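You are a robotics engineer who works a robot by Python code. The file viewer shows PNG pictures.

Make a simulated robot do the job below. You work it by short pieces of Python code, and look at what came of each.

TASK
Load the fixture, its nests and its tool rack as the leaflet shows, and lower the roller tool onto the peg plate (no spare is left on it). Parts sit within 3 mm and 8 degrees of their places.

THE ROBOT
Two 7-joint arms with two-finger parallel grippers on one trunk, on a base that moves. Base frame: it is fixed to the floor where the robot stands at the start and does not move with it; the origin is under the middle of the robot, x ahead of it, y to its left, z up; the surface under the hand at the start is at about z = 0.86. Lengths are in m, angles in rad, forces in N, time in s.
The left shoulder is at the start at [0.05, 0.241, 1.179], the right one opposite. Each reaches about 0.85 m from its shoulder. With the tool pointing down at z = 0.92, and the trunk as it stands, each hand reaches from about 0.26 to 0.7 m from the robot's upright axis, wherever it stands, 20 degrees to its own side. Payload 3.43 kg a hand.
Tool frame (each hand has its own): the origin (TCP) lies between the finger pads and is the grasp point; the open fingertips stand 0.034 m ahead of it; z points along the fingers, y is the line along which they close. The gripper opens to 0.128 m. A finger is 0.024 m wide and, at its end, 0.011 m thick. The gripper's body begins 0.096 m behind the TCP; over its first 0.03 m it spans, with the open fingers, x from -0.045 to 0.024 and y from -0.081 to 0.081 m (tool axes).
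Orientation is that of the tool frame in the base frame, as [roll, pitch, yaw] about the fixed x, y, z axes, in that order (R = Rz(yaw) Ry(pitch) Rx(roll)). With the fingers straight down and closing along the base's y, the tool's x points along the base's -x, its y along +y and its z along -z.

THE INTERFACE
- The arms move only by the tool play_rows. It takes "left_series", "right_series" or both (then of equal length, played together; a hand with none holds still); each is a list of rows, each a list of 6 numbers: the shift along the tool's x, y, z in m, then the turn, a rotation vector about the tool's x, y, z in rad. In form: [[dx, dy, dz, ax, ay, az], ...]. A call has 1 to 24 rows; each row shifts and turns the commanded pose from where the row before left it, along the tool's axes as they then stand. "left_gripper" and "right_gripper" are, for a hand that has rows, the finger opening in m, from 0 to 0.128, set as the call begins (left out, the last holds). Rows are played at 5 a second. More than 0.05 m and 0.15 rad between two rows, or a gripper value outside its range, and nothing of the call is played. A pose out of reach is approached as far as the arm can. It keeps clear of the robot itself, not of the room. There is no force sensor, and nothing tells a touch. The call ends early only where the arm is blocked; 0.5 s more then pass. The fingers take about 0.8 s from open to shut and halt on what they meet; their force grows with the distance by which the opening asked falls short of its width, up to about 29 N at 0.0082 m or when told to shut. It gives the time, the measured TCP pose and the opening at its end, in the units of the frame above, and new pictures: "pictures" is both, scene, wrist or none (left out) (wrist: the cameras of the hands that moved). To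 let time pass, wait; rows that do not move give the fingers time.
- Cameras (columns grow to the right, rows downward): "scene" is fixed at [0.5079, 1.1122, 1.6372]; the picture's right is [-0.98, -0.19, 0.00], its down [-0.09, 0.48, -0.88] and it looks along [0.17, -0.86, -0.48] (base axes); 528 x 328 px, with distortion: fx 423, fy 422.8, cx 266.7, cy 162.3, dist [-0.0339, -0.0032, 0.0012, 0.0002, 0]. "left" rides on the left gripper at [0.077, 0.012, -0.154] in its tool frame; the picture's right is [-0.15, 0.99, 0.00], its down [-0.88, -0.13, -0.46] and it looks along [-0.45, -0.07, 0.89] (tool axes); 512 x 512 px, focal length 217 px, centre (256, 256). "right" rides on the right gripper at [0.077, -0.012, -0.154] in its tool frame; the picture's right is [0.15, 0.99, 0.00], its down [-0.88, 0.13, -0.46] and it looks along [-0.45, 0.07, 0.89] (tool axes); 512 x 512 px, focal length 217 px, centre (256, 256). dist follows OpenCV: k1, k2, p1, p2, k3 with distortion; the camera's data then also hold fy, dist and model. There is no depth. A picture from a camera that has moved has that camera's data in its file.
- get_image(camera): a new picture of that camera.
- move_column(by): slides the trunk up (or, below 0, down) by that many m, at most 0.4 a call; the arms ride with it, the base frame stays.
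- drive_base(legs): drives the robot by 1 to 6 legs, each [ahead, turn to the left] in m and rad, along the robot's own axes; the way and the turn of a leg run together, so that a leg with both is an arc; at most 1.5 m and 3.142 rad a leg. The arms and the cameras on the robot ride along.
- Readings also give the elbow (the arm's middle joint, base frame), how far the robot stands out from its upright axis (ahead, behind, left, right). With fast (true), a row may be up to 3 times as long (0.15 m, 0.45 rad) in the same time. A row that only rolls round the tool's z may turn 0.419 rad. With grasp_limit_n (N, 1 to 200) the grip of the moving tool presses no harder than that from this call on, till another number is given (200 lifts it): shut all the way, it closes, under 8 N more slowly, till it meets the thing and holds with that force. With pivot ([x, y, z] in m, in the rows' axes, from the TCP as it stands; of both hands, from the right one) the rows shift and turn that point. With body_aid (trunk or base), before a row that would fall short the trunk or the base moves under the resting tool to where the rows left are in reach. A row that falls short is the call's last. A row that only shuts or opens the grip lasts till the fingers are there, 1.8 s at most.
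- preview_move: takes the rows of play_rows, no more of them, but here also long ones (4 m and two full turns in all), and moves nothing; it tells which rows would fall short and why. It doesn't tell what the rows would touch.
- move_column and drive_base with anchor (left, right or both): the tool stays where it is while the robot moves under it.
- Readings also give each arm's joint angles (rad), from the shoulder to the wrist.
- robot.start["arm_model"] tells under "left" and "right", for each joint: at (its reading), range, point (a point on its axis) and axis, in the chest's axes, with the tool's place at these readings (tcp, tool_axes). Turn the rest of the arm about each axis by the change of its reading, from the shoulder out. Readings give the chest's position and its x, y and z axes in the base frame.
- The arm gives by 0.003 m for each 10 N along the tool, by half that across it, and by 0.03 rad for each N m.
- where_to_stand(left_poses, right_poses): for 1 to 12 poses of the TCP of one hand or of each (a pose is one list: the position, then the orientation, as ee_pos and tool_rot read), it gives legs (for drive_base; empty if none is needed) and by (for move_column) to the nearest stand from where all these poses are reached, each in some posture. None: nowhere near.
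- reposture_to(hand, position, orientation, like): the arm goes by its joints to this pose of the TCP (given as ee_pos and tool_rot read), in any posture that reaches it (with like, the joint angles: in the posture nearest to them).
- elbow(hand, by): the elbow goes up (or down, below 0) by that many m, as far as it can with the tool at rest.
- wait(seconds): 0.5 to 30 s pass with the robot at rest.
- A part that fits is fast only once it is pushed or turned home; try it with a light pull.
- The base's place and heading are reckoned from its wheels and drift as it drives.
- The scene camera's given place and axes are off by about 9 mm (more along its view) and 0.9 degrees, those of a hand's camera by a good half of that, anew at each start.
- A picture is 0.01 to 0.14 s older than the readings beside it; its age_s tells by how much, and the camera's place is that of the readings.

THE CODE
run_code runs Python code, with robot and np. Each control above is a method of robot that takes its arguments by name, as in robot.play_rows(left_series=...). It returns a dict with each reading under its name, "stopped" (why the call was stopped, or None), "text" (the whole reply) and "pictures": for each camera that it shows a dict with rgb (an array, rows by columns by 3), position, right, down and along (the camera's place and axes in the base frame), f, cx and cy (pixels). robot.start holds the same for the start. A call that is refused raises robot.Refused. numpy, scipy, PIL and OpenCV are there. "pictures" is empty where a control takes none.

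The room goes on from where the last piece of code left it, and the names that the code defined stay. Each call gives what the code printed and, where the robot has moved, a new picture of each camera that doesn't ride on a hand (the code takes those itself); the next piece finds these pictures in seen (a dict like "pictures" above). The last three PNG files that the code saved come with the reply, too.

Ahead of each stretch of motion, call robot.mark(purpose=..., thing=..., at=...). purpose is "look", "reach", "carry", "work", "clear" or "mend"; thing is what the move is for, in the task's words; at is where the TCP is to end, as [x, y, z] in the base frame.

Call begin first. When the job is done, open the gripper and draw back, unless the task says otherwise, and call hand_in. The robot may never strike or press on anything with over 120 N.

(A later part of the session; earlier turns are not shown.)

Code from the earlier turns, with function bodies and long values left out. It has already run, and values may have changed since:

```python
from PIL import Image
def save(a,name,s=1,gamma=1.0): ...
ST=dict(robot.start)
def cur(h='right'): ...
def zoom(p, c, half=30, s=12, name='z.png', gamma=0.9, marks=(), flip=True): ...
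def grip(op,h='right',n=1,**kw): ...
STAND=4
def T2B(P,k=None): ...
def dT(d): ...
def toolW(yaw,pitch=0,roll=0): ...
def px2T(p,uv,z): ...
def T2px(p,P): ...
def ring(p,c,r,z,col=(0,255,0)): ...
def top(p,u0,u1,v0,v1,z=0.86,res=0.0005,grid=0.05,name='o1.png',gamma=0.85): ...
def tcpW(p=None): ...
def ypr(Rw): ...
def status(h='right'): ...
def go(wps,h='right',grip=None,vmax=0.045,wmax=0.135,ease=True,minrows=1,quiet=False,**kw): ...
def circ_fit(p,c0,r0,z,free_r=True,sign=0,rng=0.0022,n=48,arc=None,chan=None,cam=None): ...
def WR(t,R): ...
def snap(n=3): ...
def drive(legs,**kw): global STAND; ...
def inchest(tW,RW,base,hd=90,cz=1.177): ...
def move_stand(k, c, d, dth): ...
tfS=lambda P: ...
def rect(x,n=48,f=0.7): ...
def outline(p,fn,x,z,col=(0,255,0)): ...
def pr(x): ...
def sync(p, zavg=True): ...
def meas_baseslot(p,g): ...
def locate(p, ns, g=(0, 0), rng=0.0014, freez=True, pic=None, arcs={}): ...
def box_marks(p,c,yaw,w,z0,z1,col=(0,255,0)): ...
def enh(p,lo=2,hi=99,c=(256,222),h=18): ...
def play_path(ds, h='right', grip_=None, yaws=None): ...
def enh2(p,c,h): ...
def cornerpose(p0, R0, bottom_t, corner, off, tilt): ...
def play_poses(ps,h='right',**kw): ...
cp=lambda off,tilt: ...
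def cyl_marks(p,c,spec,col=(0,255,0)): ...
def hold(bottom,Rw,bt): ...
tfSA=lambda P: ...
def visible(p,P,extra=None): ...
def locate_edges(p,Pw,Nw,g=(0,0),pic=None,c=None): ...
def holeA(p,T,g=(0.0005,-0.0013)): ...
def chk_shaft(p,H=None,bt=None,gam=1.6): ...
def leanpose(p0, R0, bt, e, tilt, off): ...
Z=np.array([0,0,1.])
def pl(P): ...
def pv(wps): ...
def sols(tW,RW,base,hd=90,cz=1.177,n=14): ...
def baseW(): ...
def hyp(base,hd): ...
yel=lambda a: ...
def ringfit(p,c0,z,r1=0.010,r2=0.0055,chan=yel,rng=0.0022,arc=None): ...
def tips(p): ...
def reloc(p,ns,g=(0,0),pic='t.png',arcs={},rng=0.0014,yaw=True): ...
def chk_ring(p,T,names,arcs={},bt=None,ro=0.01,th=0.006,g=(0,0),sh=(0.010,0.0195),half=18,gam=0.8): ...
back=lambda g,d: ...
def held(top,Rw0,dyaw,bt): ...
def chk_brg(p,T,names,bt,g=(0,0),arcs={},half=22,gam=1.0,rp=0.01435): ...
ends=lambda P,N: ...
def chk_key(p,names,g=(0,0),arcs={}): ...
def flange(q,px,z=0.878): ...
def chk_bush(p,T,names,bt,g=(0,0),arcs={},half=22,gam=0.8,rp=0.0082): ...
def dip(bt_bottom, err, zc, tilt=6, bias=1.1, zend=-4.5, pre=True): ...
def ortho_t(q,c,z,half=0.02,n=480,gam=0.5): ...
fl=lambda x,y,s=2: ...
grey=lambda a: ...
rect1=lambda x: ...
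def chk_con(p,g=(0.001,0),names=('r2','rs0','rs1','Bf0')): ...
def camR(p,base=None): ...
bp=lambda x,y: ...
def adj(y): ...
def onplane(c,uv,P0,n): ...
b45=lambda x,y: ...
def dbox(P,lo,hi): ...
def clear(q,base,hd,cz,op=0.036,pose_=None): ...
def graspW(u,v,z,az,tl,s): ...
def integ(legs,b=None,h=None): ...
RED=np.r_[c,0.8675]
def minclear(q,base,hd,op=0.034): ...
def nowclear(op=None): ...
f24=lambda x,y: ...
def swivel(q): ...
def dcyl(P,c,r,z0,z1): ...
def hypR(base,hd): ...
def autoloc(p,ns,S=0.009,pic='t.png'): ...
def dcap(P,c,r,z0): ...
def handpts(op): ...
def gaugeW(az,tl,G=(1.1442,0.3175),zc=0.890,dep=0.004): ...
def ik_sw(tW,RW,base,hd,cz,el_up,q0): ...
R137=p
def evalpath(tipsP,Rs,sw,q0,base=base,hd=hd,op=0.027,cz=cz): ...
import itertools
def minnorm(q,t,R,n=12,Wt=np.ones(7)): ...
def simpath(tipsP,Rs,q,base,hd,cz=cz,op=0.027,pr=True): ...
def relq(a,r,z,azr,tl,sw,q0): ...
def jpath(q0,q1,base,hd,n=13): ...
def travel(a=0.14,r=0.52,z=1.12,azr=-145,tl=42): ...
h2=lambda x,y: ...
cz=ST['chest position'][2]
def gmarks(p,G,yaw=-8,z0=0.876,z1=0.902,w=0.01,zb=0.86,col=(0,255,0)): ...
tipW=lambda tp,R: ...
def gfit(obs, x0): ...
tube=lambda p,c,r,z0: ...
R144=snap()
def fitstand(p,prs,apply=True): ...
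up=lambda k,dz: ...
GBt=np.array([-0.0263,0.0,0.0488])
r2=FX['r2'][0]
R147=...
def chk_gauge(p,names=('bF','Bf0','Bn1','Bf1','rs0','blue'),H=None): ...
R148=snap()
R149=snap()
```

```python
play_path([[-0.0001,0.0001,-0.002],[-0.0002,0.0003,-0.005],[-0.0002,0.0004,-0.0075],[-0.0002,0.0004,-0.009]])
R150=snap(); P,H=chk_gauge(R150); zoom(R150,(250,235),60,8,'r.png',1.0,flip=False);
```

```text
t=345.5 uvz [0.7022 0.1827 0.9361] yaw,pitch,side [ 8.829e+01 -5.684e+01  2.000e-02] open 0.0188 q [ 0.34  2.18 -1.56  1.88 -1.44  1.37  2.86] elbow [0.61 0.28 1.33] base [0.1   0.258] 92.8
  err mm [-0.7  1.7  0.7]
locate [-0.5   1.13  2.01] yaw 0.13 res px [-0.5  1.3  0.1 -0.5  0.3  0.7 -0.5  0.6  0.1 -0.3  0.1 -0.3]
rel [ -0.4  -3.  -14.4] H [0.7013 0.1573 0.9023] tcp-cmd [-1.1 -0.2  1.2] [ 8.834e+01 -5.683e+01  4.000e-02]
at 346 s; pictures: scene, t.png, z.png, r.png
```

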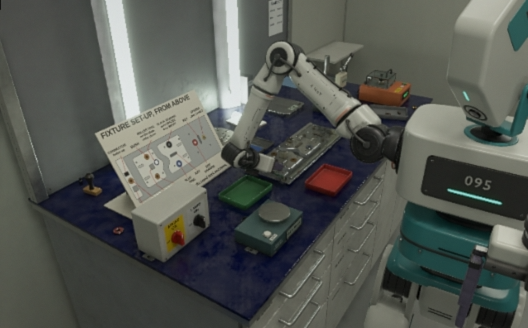

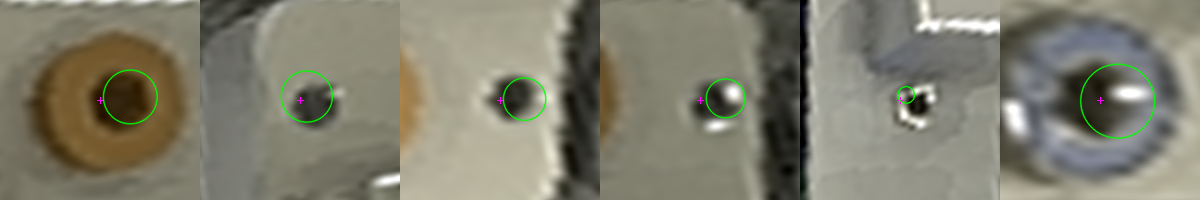

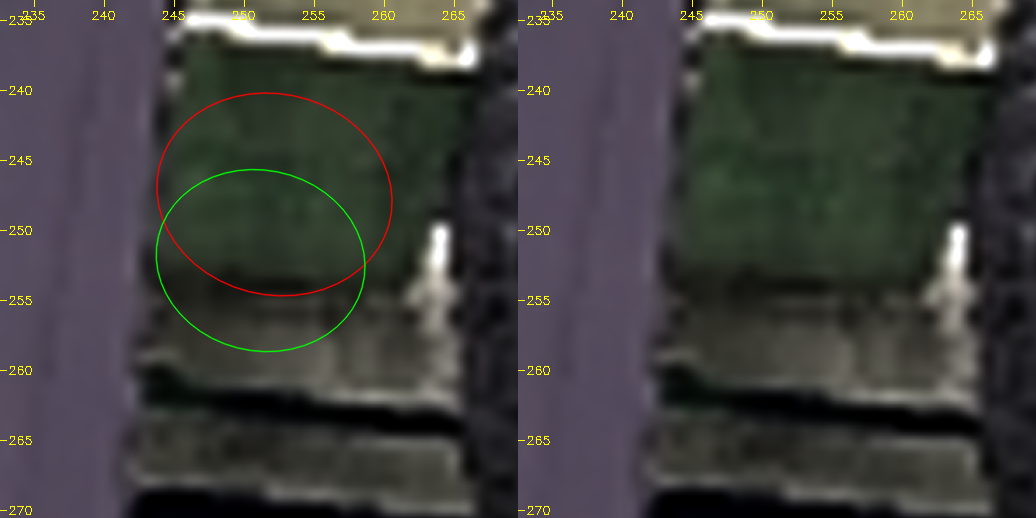

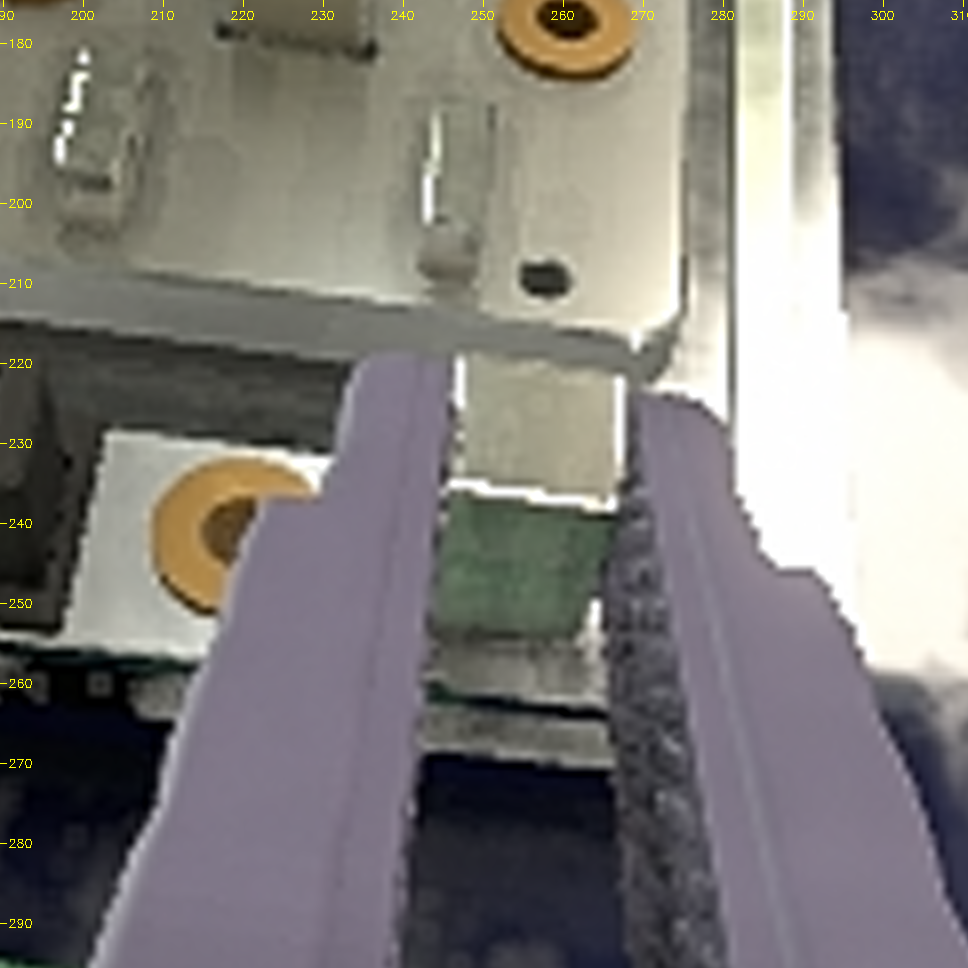

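```python
robot.mark(purpose="clear",thing="plug gauge",at=[float(x) for x in T2B([0.70,0.23,0.98])])
grip(0.026)
R151=snap(); print(tips(R150),tips(R151))
Image.fromarray(np.hstack([zoom(p,(254,240),30,9,None,1.0,flip=False) for p in(R150,R151)])).save('z.png')
```

```text
opening 0.0261 t 346.3
[0.70087736 0.15233133 0.91801582] [0.70100418 0.15224804 0.9180364 ]
at 346 s; pictures: scene, z.png
```

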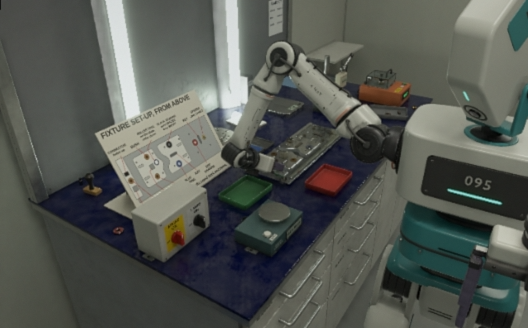

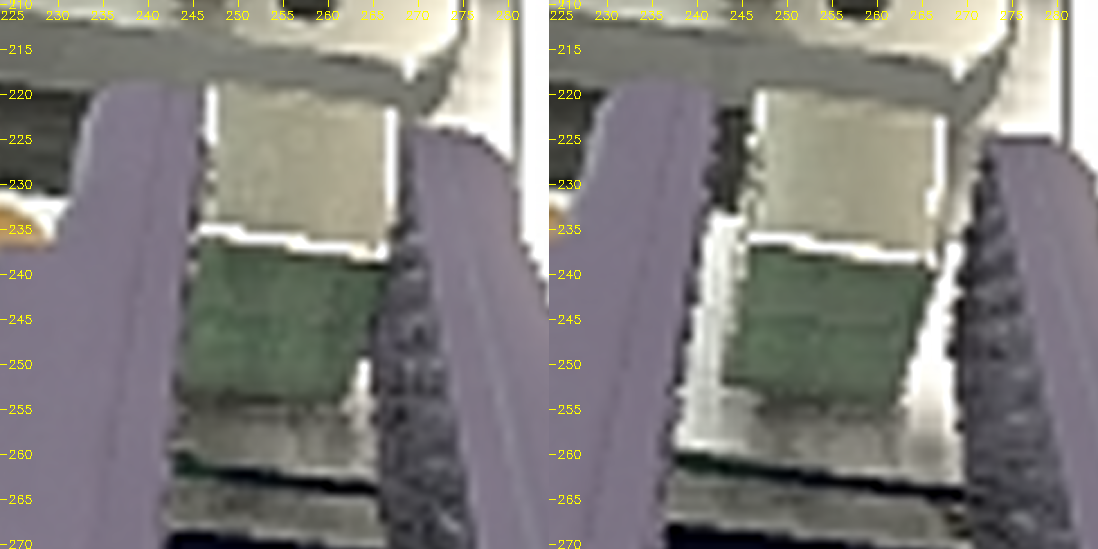

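```python
def prof(p,x,y0,y1,w=2):
    a=np.asarray(p['rgb'],float)[y0:y1,x-w:x+w+1].mean(1); return [(y0+i,tuple(int(v) for v in a[i])) for i in range(y1-y0)]
for nm,p,x,y0,y1 in(('147',R147,251,255,278),('148',R148,251,254,276),('151',R151,253,248,272)):
    print(nm,[(y,c[0],c[1]) for y,c in prof(p,x,y0,y1,1)])
for p in (R137,): 
    top(p,0.66,0.84,0.12,0.20,z=0.9,res=0.0002,grid=0.02,name='o1.png',gamma=1.5)
zoom(R147,(190,250),60,8,'z.png',1.2,flip=False);
```

```text
147 [(255, 37, 59), (256, 37, 52), (257, 67, 73), (258, 84, 85), (259, 110, 109), (260, 143, 144), (261, 131, 132), (262, 126, 128), (263, 123, 124), (264, 151, 151), (265, 138, 137), (266, 162, 160), (267, 156, 155), (268, 157, 157), (269, 145, 145), (270, 177, 177), (271, 12, 12), (272, 79, 80), (273, 117, 118), (274, 101, 103), (275, 108, 110), (276, 127, 128), (277, 6, 8)]
148 [(254, 108, 108), (255, 105, 101), (256, 100, 96), (257, 98, 94), (258, 83, 80), (259, 88, 86), (260, 125, 124), (261, 78, 78), (262, 131, 130), (263, 131, 130), (264, 150, 149), (265, 151, 149), (266, 157, 156), (267, 148, 147), (268, 160, 160), (269, 59, 62), (270, 19, 24), (271, 84, 87), (272, 85, 87), (273, 83, 84), (274, 83, 84), (275, 65, 66)]
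151 [(248, 87, 102), (249, 85, 99), (250, 87, 99), (251, 89, 100), (252, 84, 93), (253, 77, 84), (254, 57, 61), (255, 77, 78), (256, 89, 89), (257, 111, 110), (258, 117, 116), (259, 125, 124), (260, 128, 127), (261, 122, 123), (262, 47, 49), (263, 2, 5), (264, 74, 75), (265, 85, 86), (266, 90, 90), (267, 92, 91), (268, 105, 105), (269, 116, 116), (270, 4, 4), (271, 4, 5)]
at 346 s; pictures: o1.png, z.png
```

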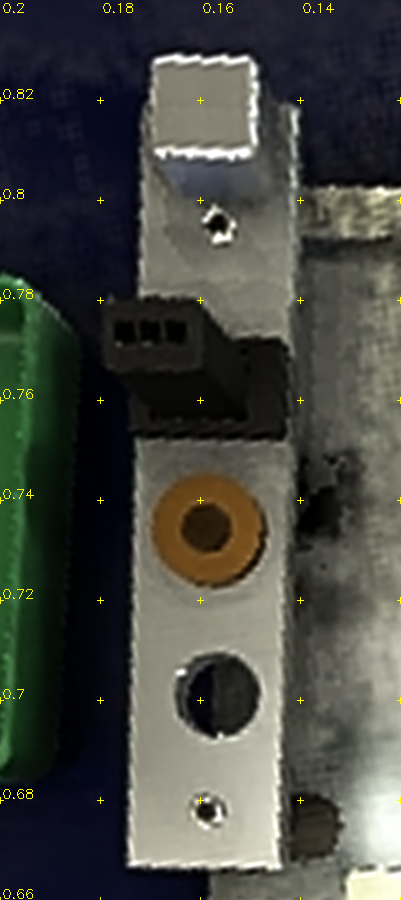

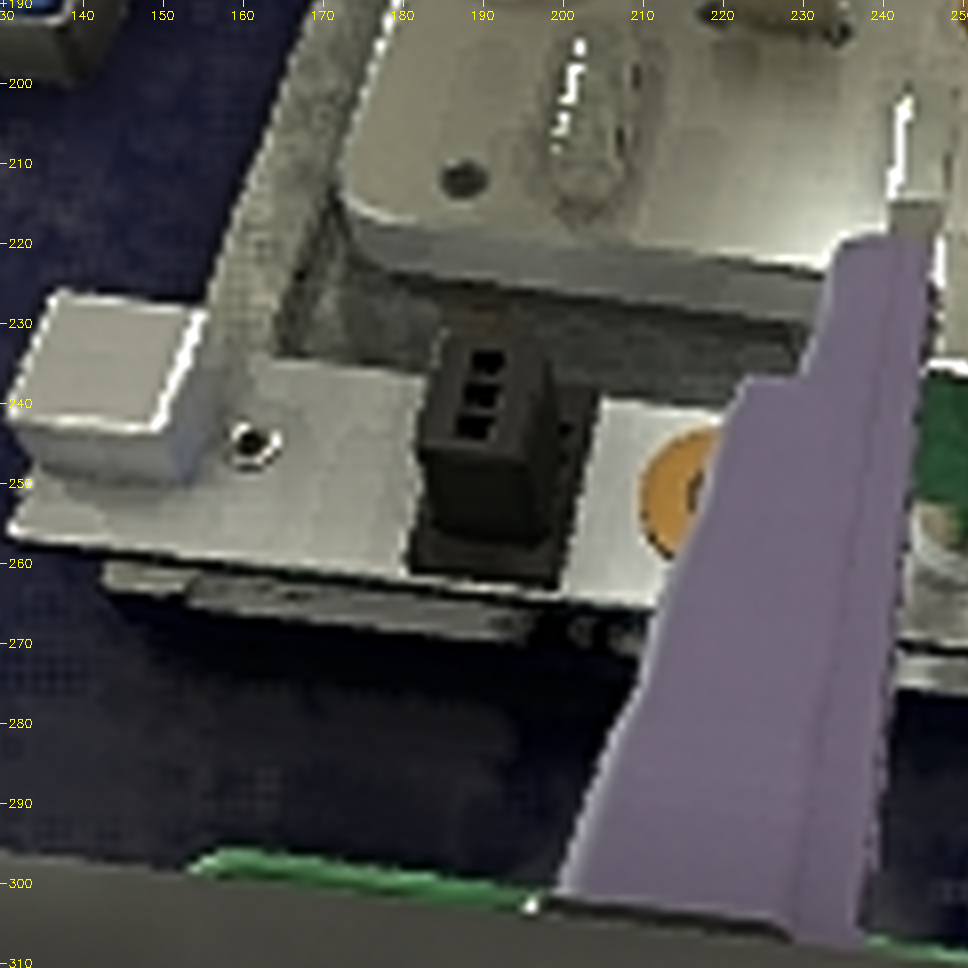

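```python
e148=px2T(R148,(251,268.7),0.9); rim148=px2T(R148,(251,260.5),0.9); e147=px2T(R147,(251,270.5),0.9); rim147=px2T(R147,(251,262),0.9); e151=px2T(R151,(253,261.8),0.9)
print(e148,rim148,e147,rim147,e151)
for z in(0.900,0.902,0.904,0.906): print(z,'handle edge to rack edge mm',round((e151[1]-px2T(R151,(253,253.4),z)[1])*1000,1))
print('R149 rim',px2T(R149,(252,257.8),0.9),'edge',px2T(R149,(252,265.7),0.9))
t,R=tcpW(R150); print('plug bottom z',(t+R@GBt)[2])
```

```text
[0.69950667 0.17255687 0.9       ] [0.70015286 0.16324403 0.9       ] [0.69849952 0.17243021 0.9       ] [0.69919318 0.1624141  0.9       ] [0.69948755 0.17190628 0.9       ]
0.9 handle edge to rack edge mm 9.2
0.902 handle edge to rack edge mm 8.0
0.904 handle edge to rack edge mm 6.9
0.906 handle edge to rack edge mm 5.7
R149 rim [0.70030504 0.16279439 0.9       ] edge [0.69977162 0.1716146  0.9       ]
plug bottom z 0.8879038315966072
at 346 s; pictures: none, as the robot has not moved
```

```python
for p in(R144,R149,R150,R151):
    a=np.asarray(p['rgb'],float); print(p['id'])
    for x in(250,254,258):
        print('  ',x,'top',a[216:224,x,1].astype(int),'near',a[233:241,x,1].astype(int),'low G-R',(a[250:258,x,1]-a[250:258,x,0]).astype(int),a[250:266,x,1].astype(int))
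Image.fromarray(np.hstack([zoom(p,(254,252),14,19,None,0.7,flip=False) for p in(R150,R151)])).save('z.png')
```

```text
145
   250 top [ 67  65  54 215  86 100  99  96] near [ 80  62 216 101  76  54  57  58] low G-R [5 5 5 4 5 4 4 4] [66 65 60 51 49 48 47 46 39 52 62 58 60 56 58 62]
   254 top [ 64  61  55 101 131 100 101  99] near [ 92  91  69 255  68  68  54  59] low G-R [5 6 5 5 4 3 3 3] [66 61 56 56 38 41 41 39 35 43 49 44 55 54 52 54]
   258 top [ 66  64  61  47 190 102  98  99] near [ 96  95  70 217 134  81  51  56] low G-R [5 4 5 5 3 3 2 2] [60 59 59 57 35 28 35 35 36 36 36 40 44 45 48 50]
150
   250 top [171 188 176 151 164 168 167 164] near [153 141 255 252  43  94  89  87] low G-R [24 21 16  8  0 -3 -3 -1] [103 105 107  96  80  71  61  84  98  98 104 112 111 113 107 164]
   254 top [193 207 194 193 131 175 160 164] near [158 149 130 255  96  84  94  88] low G-R [24 22 20 13  3 -3 -3 -2] [103 106 107 104  87  86  67  71 124 138 153 156 156 155 163 149]
   258 top [ 70 199 206 202 161 155 168 159] near [159 160 154 163 255  86  91 100] low G-R [23 22 19 16  9  2 -2 -3] [103 105 108 103  88  62 221 205 192 200 205 207 192 193 191 193]
151
   250 top [122 124 119 145 163 161 162 158] near [150 137 255 255  90  83  86  88] low G-R [14 12  9  5  1  0  0  0] [107  98  92  73  55  73  83 102 104 104 103 107   9  32  74  73]
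   254 top [125 122 124 113 147 171 156 159] near [152 146 126 255 115  84  93  91] low G-R [14 12 10  7  2  0 -1 -1] [104 105  99  92  49  93  81 105 120 126 125 123  45   8  70  96]
   258 top [126 122 123 115 153 155 166 157] near [158 157 150 157 255  86  94 100] low G-R [14 13 11  8  4  1 -1  0] [111 107 102  88  71  71  94 108 119 125 128 122 153   7  44 116]
152
   250 top [120 123 123 111 164 181 173 174] near [173 168 159 255  96  93 105 101] low G-R [13 12  9  6  2  0 -1  0] [104  94  87  71  63  68  77  98  99 101 100 118  12  36  83  77]
   254 top [126 118 121 111 126 150 171 158] near [162 160 145 124 255  88  90  81] low G-R [12 11  9  7  4  1  0  0] [101 106 100  80  64  61  92 109 106 118 120 126  48   2  74  97]
   258 top [127 123 122 122 112 159 164 157] near [152 150 153 130 252 248  87  92] low G-R [14 11 10  8  6  2  0 -1] [107 105 102  89  75 102  86 109 125 133 138 138 146   6  45 123]
at 346 s; pictures: z.png
```

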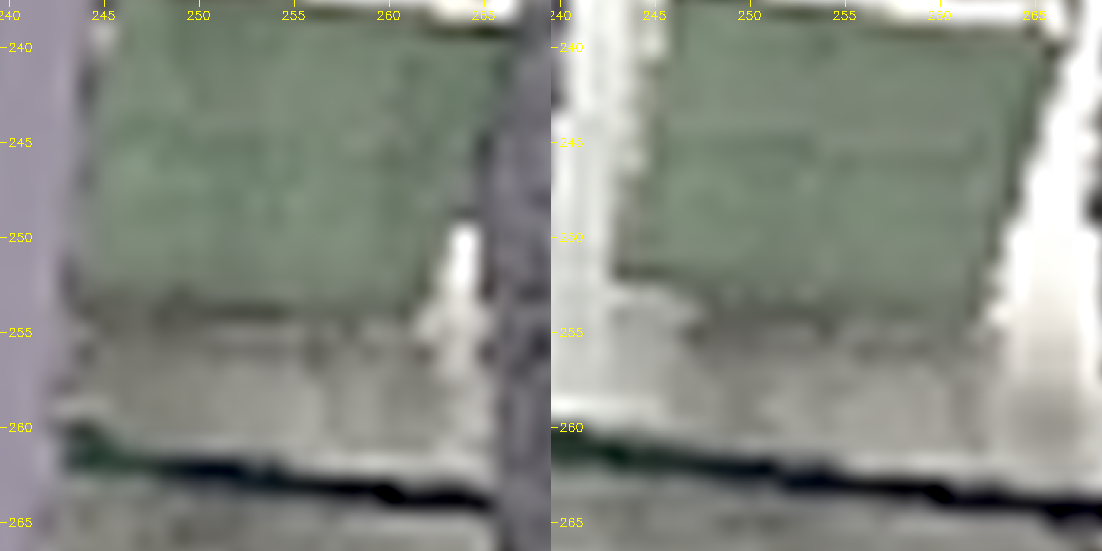

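```python
robot.mark(purpose="work",thing="plug gauge",at=[float(x) for x in T2B([0.702,0.182,0.932])])
grip(0.0)
play_path([[0,0,-0.0015],[0,0,-0.003]])
R152=snap(); print(tips(R151),tips(R152),dT(R152['tcp'][0]-cur()[0])*1000)
for p in(R152,):
    a=np.asarray(p['rgb'],float); print(p['id'])
    for x in(250,254,258):
        print('  ',x,'top',a[216:224,x,1].astype(int),'near',a[233:241,x,1].astype(int),'low G-R',(a[250:258,x,1]-a[250:258,x,0]).astype(int),a[250:266,x,1].astype(int))
Image.fromarray(np.hstack([zoom(p,(254,240),30,9,None,0.8,flip=False) for p in(R151,R152)])).save('z.png')
```

```text
opening 0.0186 t 346.9
t=347.5 uvz [0.7021 0.1828 0.936 ] yaw,pitch,side [ 8.839e+01 -5.718e+01 -8.000e-02] open 0.0186 q [ 0.34  2.18 -1.56  1.88 -1.44  1.38  2.86] elbow [0.6  0.28 1.33] base [0.1   0.258] 92.8
  err mm [-0.7  1.8  3.6]
[0.70100418 0.15224804 0.9180364 ] [0.70035683 0.15238405 0.91733663] [-1.65938955 -0.10596144  3.43225695]
153
   250 top [116 119 118 112 153 168 164 159] near [152 152 139 255  83  78  92  85] low G-R [12 10  8  6  3  0  0 -1] [105  95  86  84  46  70  80  96 100 100  99 101   8  33  78  78]
   254 top [125 114 119 110 129 157 165 156] near [156 153 139 121 255  89  91  87] low G-R [11 10  9  6  4  1  0  0] [102 104  99  76  67  85  83 105 117 119 119 123  44   9  69  94]
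   258 top [121 121 118 114 109 154 149 153] near [150 147 148 126 255 143  73  97] low G-R [12 11 10  8  5  1 -1 -1] [108 105 100  87  81  92  83 100 111 118 121 120 148   7  43 116]
at 348 s; pictures: scene, z.png
```

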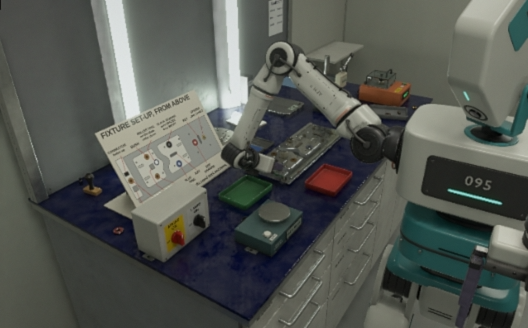

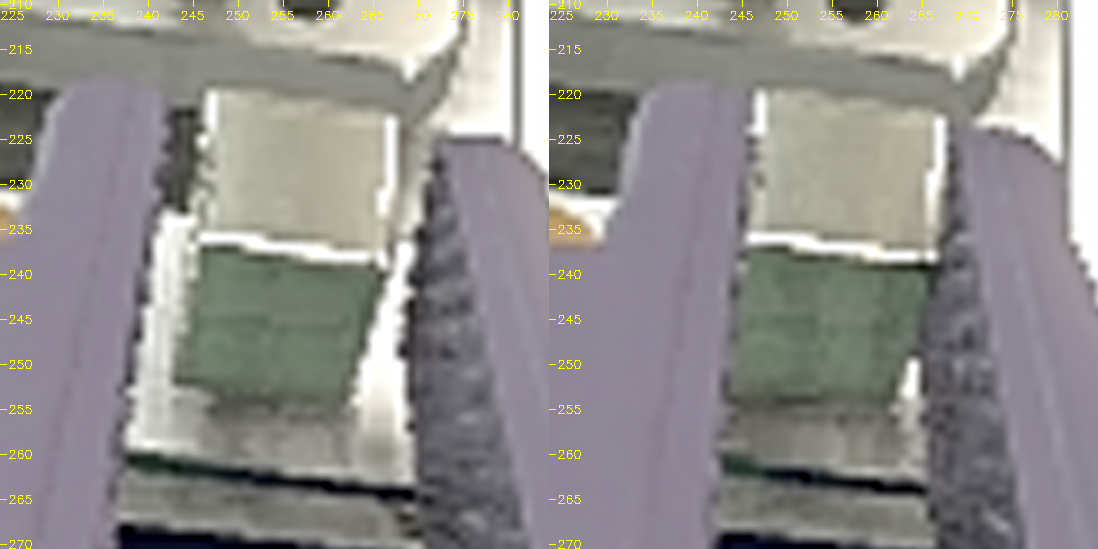

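```python
pc,Rc=cur(); mid=GBt-Rc.T@Z*(-0.007)
play_poses([leanpose(pc,Rc,mid,(0,-1),1.5,[0,0,0.001]),leanpose(pc,Rc,mid,(1,0),1.2,[0,0,0.001]),leanpose(pc,Rc,mid,(0,1),1.2,[0,0,0.0005]),leanpose(pc,Rc,mid,(0,1),0,[0,0,-0.001])])
R153=snap(); print(tips(R152),tips(R153),dT(R153['tcp'][0]-cur()[0])*1000)
a=np.asarray(R153['rgb'],float)
for x in(250,254,258):
    print('  ',x,'top',a[216:224,x,1].astype(int),'near',a[233:241,x,1].astype(int),'low G-R',(a[250:258,x,1]-a[250:258,x,0]).astype(int),a[250:266,x,1].astype(int))
Image.fromarray(np.hstack([zoom(p,(254,240),30,9,None,0.8,flip=False) for p in(R152,R153)])).save('z.png')
```

```text
t=348.5 uvz [0.7021 0.1831 0.9359] yaw,pitch,side [ 8.854e+01 -5.758e+01  8.000e-02] open 0.0186 q [ 0.33  2.17 -1.56  1.88 -1.44  1.38  2.86] elbow [0.61 0.28 1.33] base [0.1   0.258] 92.8
  err mm [-0.8  2.   4.5]
[0.70035683 0.15238405 0.91733663] [0.70128208 0.15289465 0.91653626] [-0.84286196  0.56271353  3.38986939]
   250 top [123 117 118 111 165 174 168 164] near [154 154 142 255 113  81  90  84] low G-R [11  9  8  5  2  0  0  0] [ 98  93  86  82  45  69  81  97 101 100 101  93  11  35  75  79]
   254 top [134 111 117 112 128 159 168 157] near [149 145 137 122 255  85  82  86] low G-R [11 10  8  6  3  1  0  0] [103 105  98  78  58  55  84 104 116 120 120 110  36  10  70  96]
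   258 top [100 118 117 114 107 155 150 153] near [147 144 146 124 254 145  76  95] low G-R [11 10  8  6  4  1  0 -1] [108 102 100  86  76  94  83  98 111 117 121 116 147   7  43 113]
at 349 s; pictures: scene, z.png
```

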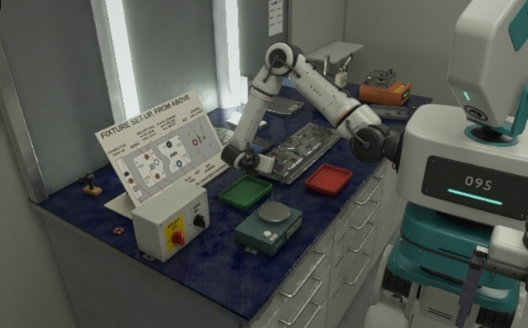

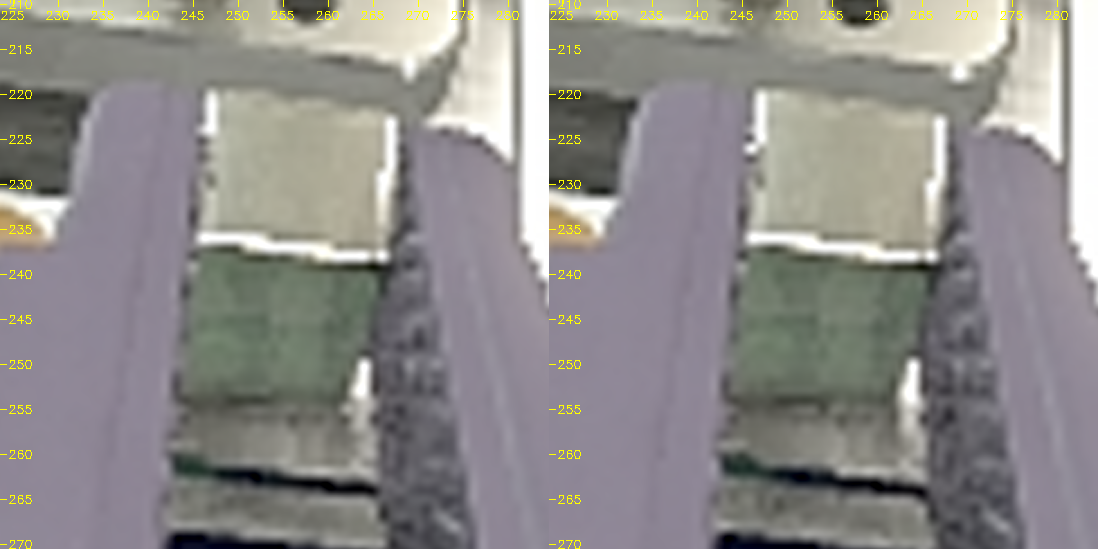

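```python
robot.mark(purpose="clear",thing="plug gauge",at=[float(x) for x in T2B([0.70,0.24,0.99])])
play_path([[0,0,0.0035]]); grip(0.027)
R154=snap(); print(tips(R154))
zoom(R154,(254,240),30,9,'z.png',0.8,flip=False)
S2=np.array([1.2627,0.5285]); out=[]
for tl,az,hd_,sw in itertools.product((28,33,38),(-20,-28,-35),(40,50,60),(60,90,120)):
    t,R=graspW(S2[0],S2[1],0.8665,az,tl,0.003)
    q,e=ik_sw(t,R,(0.477,0.97),hd_,cz,sw,np.array([-0.3,2.0,-1.0,0.9,-0.9,0.9,0.6]))
    if e>0.001: continue
    res,el=clear(q,(0.477,0.97),hd_,cz,0.021); m=min(v[0] for k,v in res.items() if v[1]!='fing' or k!='wall')
    out.append((m,tl,az,hd_,round(swivel(q)),q.round(2),{k:v for k,v in res.items() if v[0]<0.035}))
out.sort(key=lambda x:-x[0])
for o in out[:14]: print(o)
```

```text
t=349.0 uvz [0.7021 0.1826 0.9361] yaw,pitch,side [ 8.852e+01 -5.689e+01 -2.000e-02] open 0.0186 q [ 0.34  2.19 -1.56  1.89 -1.44  1.37  2.86] elbow [0.6  0.28 1.33] base [0.1   0.258] 92.8
  err mm [-0.7  1.5  1.2]
opening 0.0268 t 349.8
[0.69965206 0.15176633 0.91446958]
(0.021, 28, -20, 40, 120, array([-1.05,  2.31, -0.95,  1.08,  1.01,  0.58, -0.72]), {'leaf': (0.025, 'fore'), 'wall': (0.009, 'fing'), 'post': (0.031, 'body'), 'stamp': (0.021, 'fing')})
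(0.021, 28, -20, 50, 120, array([-0.84,  2.11, -1.21,  1.09,  1.07,  0.6 , -0.85]), {'leaf': (0.03, 'fore'), 'wall': (0.009, 'fing'), 'post': (0.031, 'body'), 'stamp': (0.021, 'fing')})
(0.021, 28, -20, 60, 90, array([ 0.26,  1.98, -1.85,  1.04,  0.29,  0.47, -0.52]), {'leaf': (0.021, 'fore'), 'wall': (0.009, 'fing'), 'post': (0.031, 'body'), 'stamp': (0.021, 'fing')})
(0.021, 28, -20, 60, 120, array([-0.42,  1.93, -1.68,  1.04,  1.08,  0.64, -0.9 ]), {'leaf': (0.032, 'fore'), 'wall': (0.009, 'fing'), 'post': (0.031, 'body'), 'stamp': (0.021, 'fing')})
(0.018, 28, -20, 50, 90, array([-0.31,  2.01, -1.23,  1.09,  0.23,  0.43, -0.4 ]), {'leaf': (0.018, 'fore'), 'wall': (0.009, 'fing'), 'post': (0.031, 'body'), 'stamp': (0.021, 'fing')})
(0.016, 28, -28, 40, 90, array([-0.76,  2.15, -0.72,  1.08, -0.05,  0.41,  0.08]), {'leaf': (0.025, 'fore'), 'wall': (0.007, 'fing'), 'post': (0.024, 'body'), 'stamp': (0.016, 'fing')})
(0.016, 28, -28, 40, 120, array([-1.07,  2.33, -0.93,  1.08,  0.89,  0.53, -0.46]), {'wall': (0.007, 'fing'), 'post': (0.024, 'body'), 'stamp': (0.016, 'fing')})
(0.016, 28, -28, 50, 90, array([-0.36,  2.03, -1.17,  1.11,  0.04,  0.4 , -0.07]), {'leaf': (0.029, 'fore'), 'wall': (0.007, 'fing'), 'post': (0.024, 'body'), 'stamp': (0.016, 'fing')})
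(0.016, 28, -28, 50, 120, array([-0.87,  2.13, -1.17,  1.11,  0.97,  0.54, -0.61]), {'wall': (0.007, 'fing'), 'post': (0.024, 'body'), 'stamp': (0.016, 'fing')})
(0.016, 28, -28, 60, 90, array([ 0.19,  1.98, -1.77,  1.06,  0.13,  0.43, -0.22]), {'leaf': (0.033, 'fore'), 'wall': (0.007, 'fing'), 'post': (0.024, 'body'), 'stamp': (0.016, 'fing')})
(0.016, 28, -28, 60, 120, array([-0.49,  1.95, -1.6 ,  1.06,  0.99,  0.58, -0.69]), {'wall': (0.007, 'fing'), 'post': (0.024, 'body'), 'stamp': (0.016, 'fing')})
(0.015, 28, -28, 60, 60, array([ 0.78,  2.05, -1.86,  1.06, -0.81,  0.52,  0.33]), {'leaf': (0.015, 'fore'), 'wall': (0.007, 'fing'), 'post': (0.024, 'body'), 'stamp': (0.016, 'fing')})
(0.014, 28, -20, 40, 90, array([-0.72,  2.13, -0.76,  1.08,  0.14,  0.42, -0.24]), {'leaf': (0.014, 'fore'), 'wall': (0.009, 'fing'), 'post': (0.031, 'body'), 'stamp': (0.021, 'fing')})
(0.014, 33, -20, 40, 120, array([-1.03,  2.34, -0.96,  1.2 ,  1.29,  0.47, -0.99]), {'leaf': (0.015, 'fore'), 'wall': (0.01, 'fing'), 'stamp': (0.014, 'fing')})
at 350 s; pictures: scene, z.png
```

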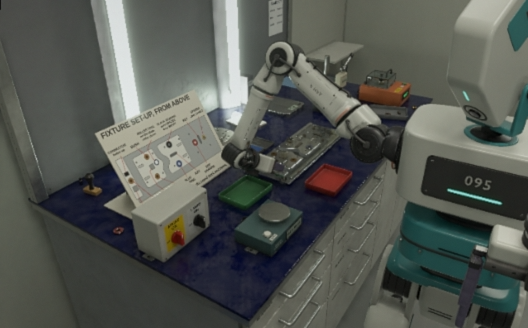

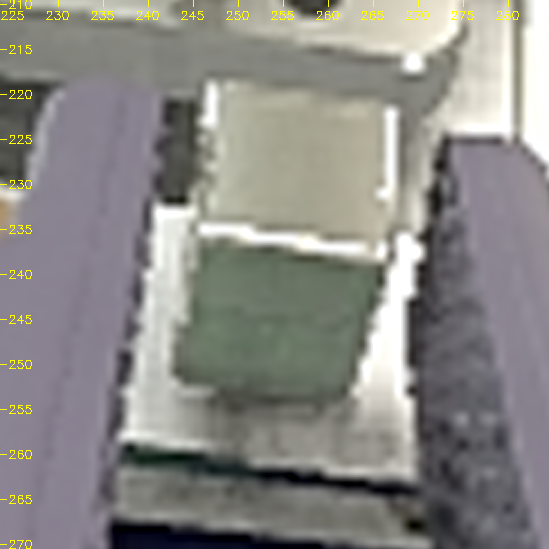

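```python
Rb=toolW(-90,4); tB=np.array([RED[0],RED[1],0.8625])-Rb@[0,0,0.034]
for bs,hd_ in(((0.115,0.57),90),((0.12,0.6),85),((0.15,0.68),75),((0.19,0.76),65)):
    for sw in(40,80):
        q,e=ik_sw(tB,Rb,bs,hd_,cz,sw,np.array([0.3,1.9,-1.4,0.7,-0.5,1.2,-0.3])); res,el=clear(q,bs,hd_,cz,0.037); print(bs,hd_,round(swivel(q)),round(e,4),q.round(2),{k:v for k,v in res.items() if v[0]<0.06})
print(ST["right joints allow a turn about the tool's z of"])
base,hd=baseW(); t0,R0=tcpW(); q=np.array(ST['right_joint angles'])
pp=[(t0+[0,0.035,0.04],R0),(np.array([0.70,0.28,1.05]),toolW(130,-35)),(np.array([0.70,0.33,1.10]),toolW(200,-10)),(np.array([0.70,0.36,1.11]),Rb)]
for t,R in pp:
    a,b=inchest(t,R,base,hd,cz); q=minnorm(q,a,b); print(q.round(2),round(swivel(q)),minclear(q,base,hd,0.037))
print(pv([WR(*x) for x in pp]))
```

```text
(0.115, 0.57) 90 40 0.0 [ 0.96  1.76 -1.67  0.56 -0.98  1.34 -1.27] {'leaf': (0.024, 'body'), 'box': (0.024, 'body')}
(0.115, 0.57) 90 80 0.0 [-0.04  1.77 -1.35  0.56 -0.26  1.23 -1.44] {'leaf': (0.024, 'body'), 'box': (0.024, 'body')}
(0.12, 0.6) 85 40 0.0 [ 0.72  1.76 -1.42  0.68 -0.99  1.3  -1.23] {'leaf': (0.024, 'body'), 'box': (0.024, 'body')}
(0.12, 0.6) 85 80 0.0 [-0.27  1.84 -1.12  0.68 -0.27  1.17 -1.43] {'leaf': (0.024, 'body'), 'box': (0.024, 'body')}
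(0.15, 0.68) 75 40 0.0 [ 0.51  1.84 -1.2   0.98 -1.04  1.21 -1.16] {'leaf': (0.024, 'body'), 'box': (0.024, 'body')}
(0.15, 0.68) 75 80 0.0 [-0.35  2.   -1.    0.98 -0.29  1.01 -1.45] {'leaf': (0.024, 'body'), 'box': (0.024, 'body')}
(0.19, 0.76) 65 40 0.0 [ 0.38  1.89 -1.04  1.21 -1.08  1.15 -1.12] {'leaf': (0.024, 'body'), 'box': (0.024, 'body')}
(0.19, 0.76) 65 80 0.0 [-0.4   2.12 -0.92  1.21 -0.32  0.89 -1.48] {'leaf': (0.024, 'body'), 'box': (0.024, 'body')}
[0.175, -5.76]
[ 0.33  2.26 -1.41  1.91 -1.38  1.51  2.83] 63 ('box', (0.088, 'wrist'), 0.167, array([0.59, 0.28, 1.35]))
[ 0.63  2.75 -1.25  2.28 -1.51  1.28  2.22] 48 ('box', (0.148, 'body'), 0.224, array([0.48, 0.17, 1.4 ]))
[ 1.05  2.8  -1.13  2.02 -1.13  1.42  0.6 ] 18 ('box', (0.149, 'fing'), 0.256, array([0.47, 0.08, 1.33]))
[ 1.06  2.52 -1.01  1.83 -1.14  1.75 -0.5 ] 11 ('box', (0.148, 'fing'), 0.257, array([0.54, 0.12, 1.3 ]))
OK
at 350 s; pictures: scene
```

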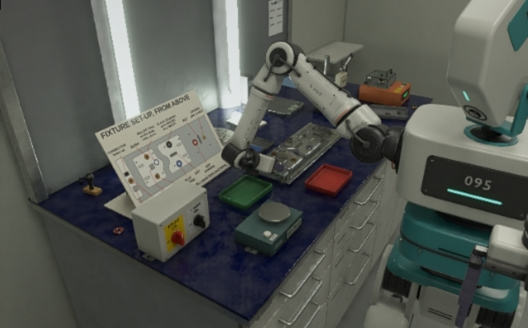

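```python
pp=[(t0+[0,0.035,0.04],R0),(np.array([0.705,0.32,1.03]),toolW(130,-35)),(np.array([0.715,0.40,1.065]),toolW(200,-10)),(np.array([0.72,0.43,1.08]),toolW(-82,4))]
q=np.array(ST['right_joint angles'])
for t,R in pp:
    a,b=inchest(t,R,base,hd,cz); q=minnorm(q,a,b); print(q.round(2),round(swivel(q)),minclear(q,base,hd,0.037))
s=pv([WR(*x) for x in pp]); print(s)
if s=='OK':
    ok=go([WR(*pp[0])],quiet=True,ease=False,minrows=2)
    robot.mark(purpose="reach",thing="red bearing",at=[float(x) for x in T2B(tB)])
    ok=ok and go([WR(*x) for x in pp[1:]],grip=0.037)
    if ok:
        legs=[[0.33,np.radians(-8.5)]]; integ(legs); r=drive(legs); print(r['stopped'])
        R155=snap(); save(R155['rgb'],'r.png',2,0.85)
```

```text
[ 0.33  2.26 -1.41  1.91 -1.38  1.51  2.83] 63 ('box', (0.088, 'wrist'), 0.167, array([0.59, 0.28, 1.35]))
[ 0.58  2.6  -1.18  2.24 -1.52  1.32  2.35] 47 ('box', (0.111, 'body'), 0.21, array([0.52, 0.19, 1.39]))
[ 0.98  2.58 -1.13  1.99 -1.21  1.33  0.79] 21 ('box', (0.073, 'fing'), 0.226, array([0.53, 0.12, 1.32]))
[ 0.99  2.3  -0.98  1.74 -1.22  1.69 -0.53] 12 ('box', (0.076, 'fing'), 0.224, array([0.59, 0.18, 1.29]))
OK
t=357.0 uvz [0.7191 0.4323 1.0798] yaw,pitch,side [-81.99   3.95  -0.21] open 0.0367 q [ 1.08  2.25 -1.    1.74 -1.27  1.75 -0.51] elbow [0.59 0.18 1.27] base [0.1   0.258] 92.8
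  rows 28 err mm [-0.9  2.3 -0.2] deg [0.02 0.21 0.01]
  -> [0.109 0.588] 84.3
t=359.4 uvz [0.7431 0.6699 1.0801] yaw,pitch,side [-90.01   3.9   -0.26] open 0.0367 q [ 1.08  2.26 -1.    1.74 -1.27  1.75 -0.5 ] elbow [0.58 0.43 1.28] base [0.103 0.582] 84.7
None
at 359 s; pictures: scene, r.png
```

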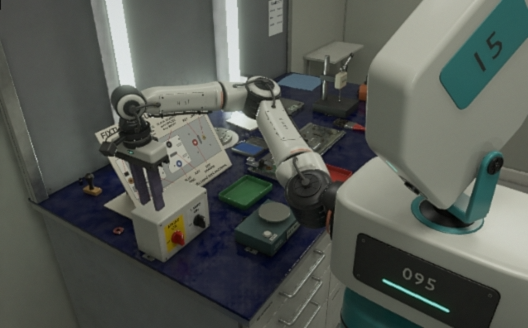

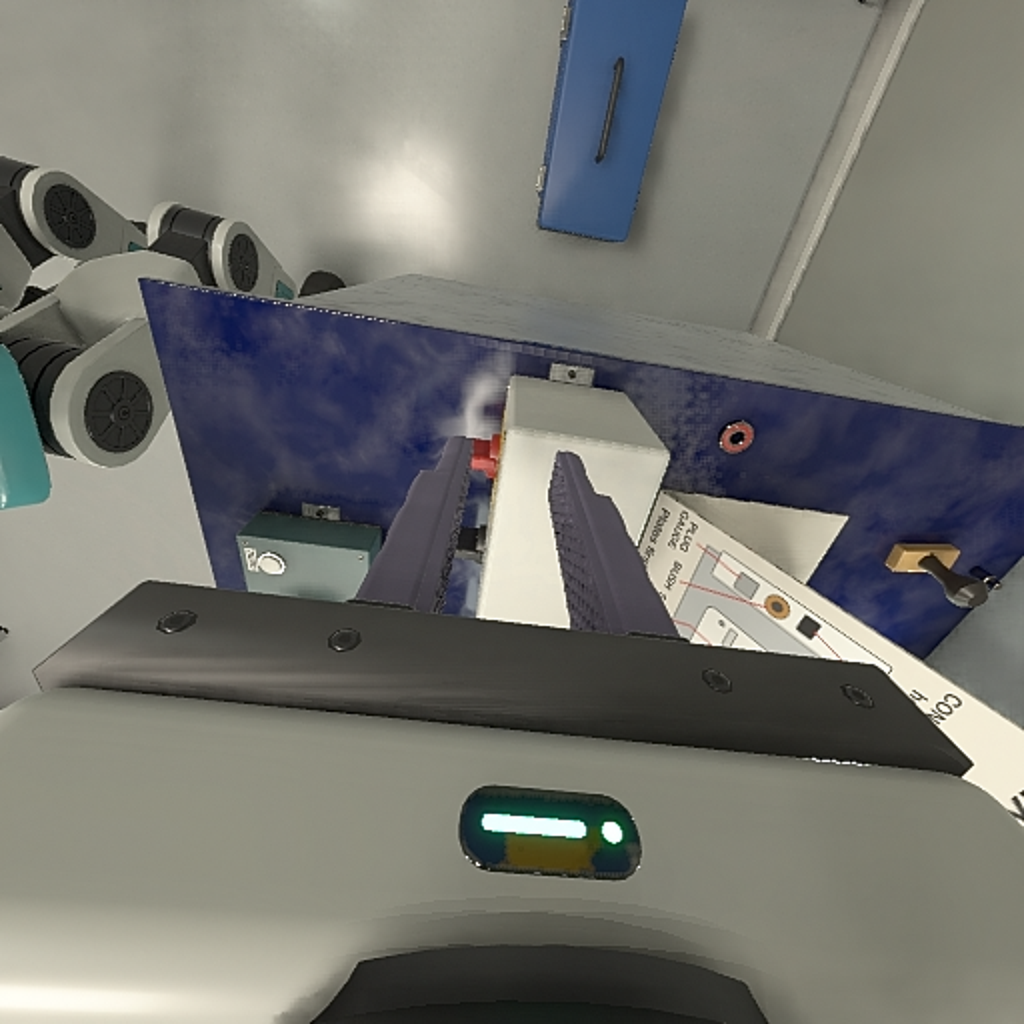

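```python
fitstand(R155,[(h2(737,437.5),RED),(h2(849,515.5),np.array([1.0946,0.573,0.862])),(h2(664,490),np.array([0.9015,0.573,0.862]))],apply=False)
B=px2T(R155,h2(737,437.5),0.8675); print(B)
move_stand(STAND,B,RED-B,0); status(); base,hd=baseW(); q=np.array(ST['right_joint angles'])
pp=[(np.array([0.88,0.67,1.05]),Rb),(tB+[-0.005,0.008,0.08],Rb),(tB+[0,0,0.025],Rb),(tB,Rb)]
for t,R in pp:
    a,b=inchest(t,R,base,hd,cz); q=minnorm(q,a,b); print(q.round(2),round(swivel(q)),{k:v for k,v in clear(q,base,hd,cz,0.038)[0].items() if v[0]<0.06})
print(pv([WR(*x) for x in pp]))
```

```text
shift [ 3.9 -8.7] deg -0.79 res [[1.9, -0.1], [1.8, 0.6], [-3.7, -0.5]]
[0.94452668 0.64370753 0.8675    ]
t=359.4 uvz [0.7494 0.6616 1.0801] yaw,pitch,side [-90.01   3.9   -0.26] open 0.0367 q [ 1.08  2.26 -1.    1.74 -1.27  1.75 -0.5 ] elbow [0.59 0.43 1.28] base [0.109 0.573] 84.7
[ 0.92  1.93 -0.91  1.07 -1.46  1.75 -0.87] 4 {'box': (0.037, 'fing')}
[ 0.87  1.68 -0.9   0.57 -1.57  1.64 -1.18] 3 {'leaf': (0.032, 'body'), 'box': (0.058, 'fing')}
[ 0.84  1.65 -1.18  0.52 -1.32  1.48 -1.22] 19 {'leaf': (0.024, 'body'), 'box': (0.042, 'body')}
[ 0.81  1.62 -1.27  0.5  -1.21  1.41 -1.24] 26 {'leaf': (0.024, 'body'), 'box': (0.024, 'body')}
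OK
at 359 s; pictures: scene
```

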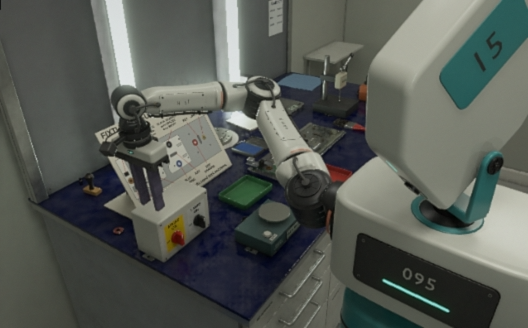

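```python
ok=go([WR([0.885,0.675,1.06],Rb),WR(tB+[-0.004,0.008,0.085],Rb),WR(tB+[0,0,0.025],Rb)]); nowclear()
R156=snap(); save(R156['rgb'],'r.png',2,0.85); p=R156
for r0 in(0.006,0.0088,0.0125): print(circ_fit(p,RED,r0,0.8675,rng=0.0025)[:2])
print(tips(p),dT(p['tcp'][0]-cur()[0])*1000,dT(p['tcp'][0]-p['tcp_read'][0])*1000)
c=T2px(p,RED); zoom(p,c,40,10,'z.png',1.0,marks=cyl_marks(p,RED,[(0.014,0.8675),(0.006,0.8675),(0.014,0.8595)]),flip=False);
```

```text
t=361.7 uvz [0.9503 0.6396 0.9222] yaw,pitch,side [-90.01   3.9   -0.26] open 0.0367 q [ 0.72  1.67 -1.13  0.54 -1.24  1.46 -1.22] elbow [0.66 0.57 1.19] base [0.109 0.574] 84.7
  rows 9 err mm [-0.6  1.8  0.8] deg [ 0.1   0.26 -0.01]
clear {'leaf': (0.023, 'body'), 'box': (0.041, 'body')} elbow [0.66 0.57 1.19]
(array([0.95120837, 0.63685231]), np.float64(0.007050307013518767))
(array([0.95163484, 0.635295  ]), np.float64(0.00838568999875658))
(array([0.95244151, 0.63579429]), np.float64(0.01329710425841906))
[0.95128456 0.63781899 0.88765548] [0.55893742 2.30766487 0.16176746] [ 1.15722141  0.51849345 -0.62105483]
at 362 s; pictures: scene, r.png, z.png
```

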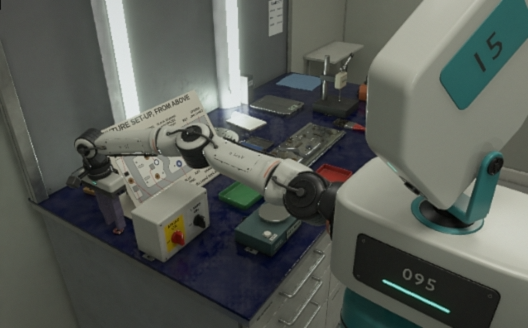

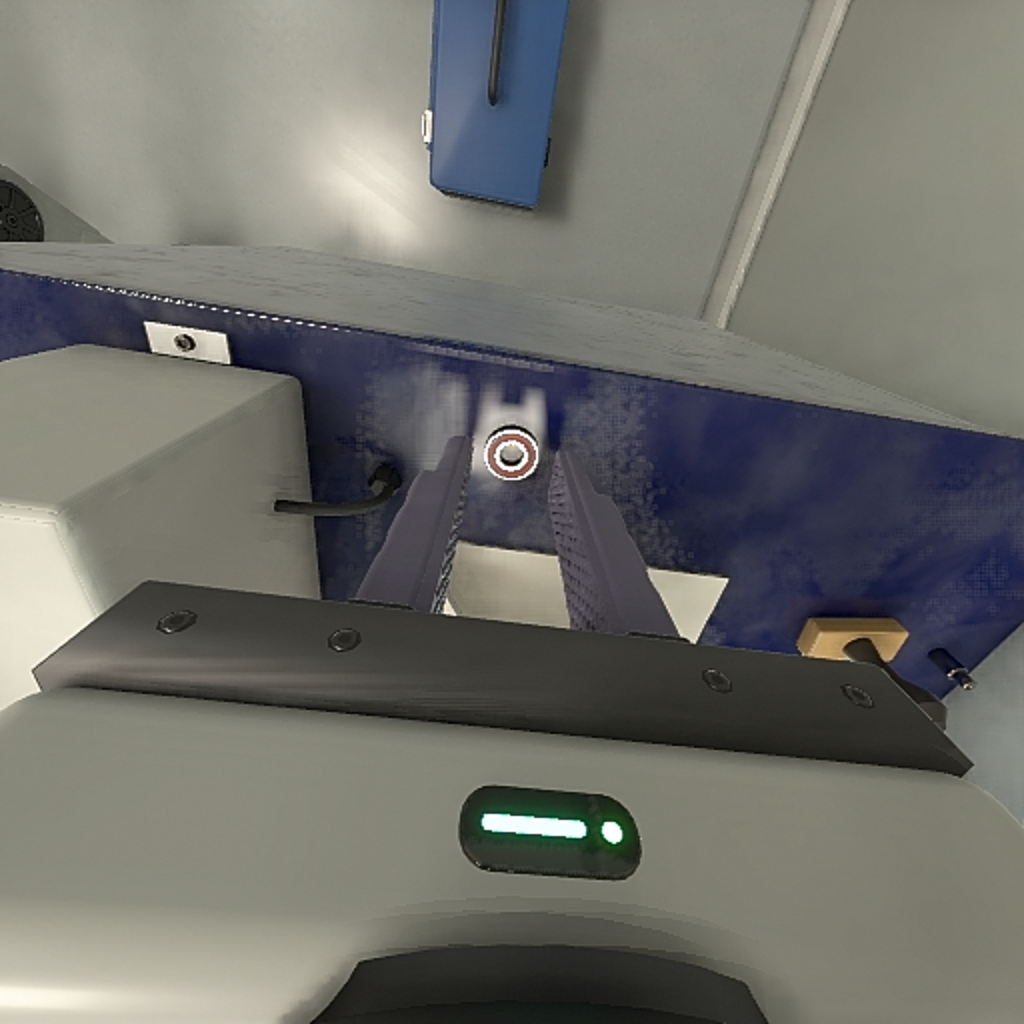

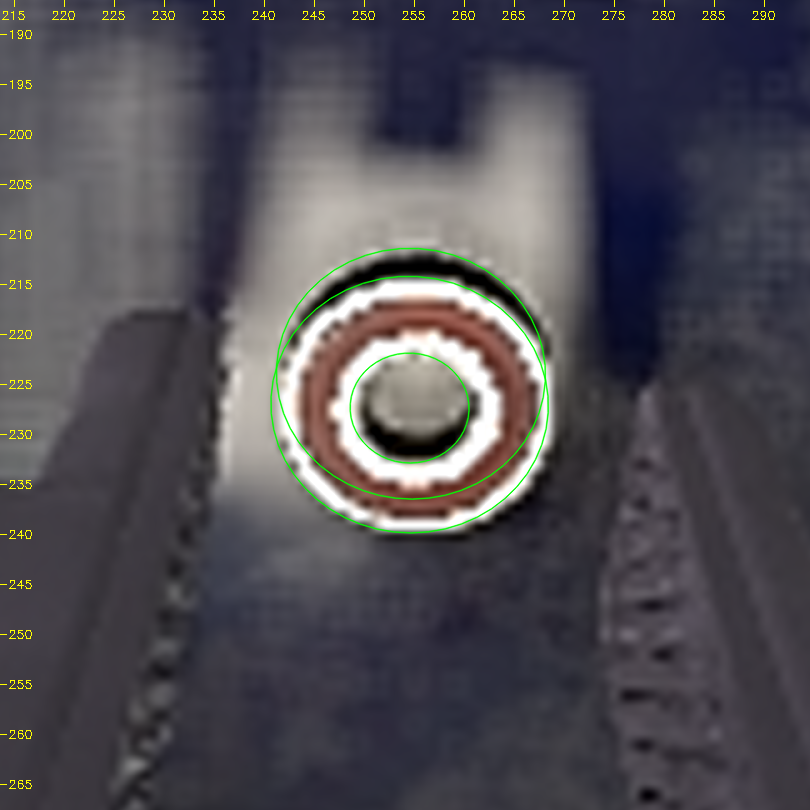

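```python
play_path([[0.0002,-0.001,-0.010],[0.0003,-0.0018,-0.019],[0.0003,-0.002,-0.0235],[0.0003,-0.002,-0.025]]); nowclear()
R157=snap(); p=R157; B=RED+[0.0007,0,0]
print(tips(p),dT(p['tcp'][0]-cur()[0])*1000,dT(p['tcp'][0]-p['tcp_read'][0])*1000)
c=T2px(p,B); zoom(p,c,36,11,'z.png',0.8,marks=cyl_marks(p,B,[(0.014,0.8675),(0.006,0.8675),(0.014,0.8595)]),flip=False);
```

```text
t=362.8 uvz [0.9517 0.6367 0.8969] yaw,pitch,side [-90.01   3.9   -0.26] open 0.0367 q [ 0.7   1.65 -1.24  0.53 -1.13  1.39 -1.24] elbow [0.67 0.57 1.18] base [0.109 0.574] 84.7
  err mm [0.5 0.9 0.5]
clear {'leaf': (0.019, 'body'), 'box': (0.022, 'body')} elbow [0.66 0.57 1.19]
[0.95105527 0.63220575 0.86296374] [ 0.04687456 -1.2628699   0.4670698 ] [-0.4982749  -2.15264485 -0.0157525 ]
at 363 s; pictures: scene, z.png
```

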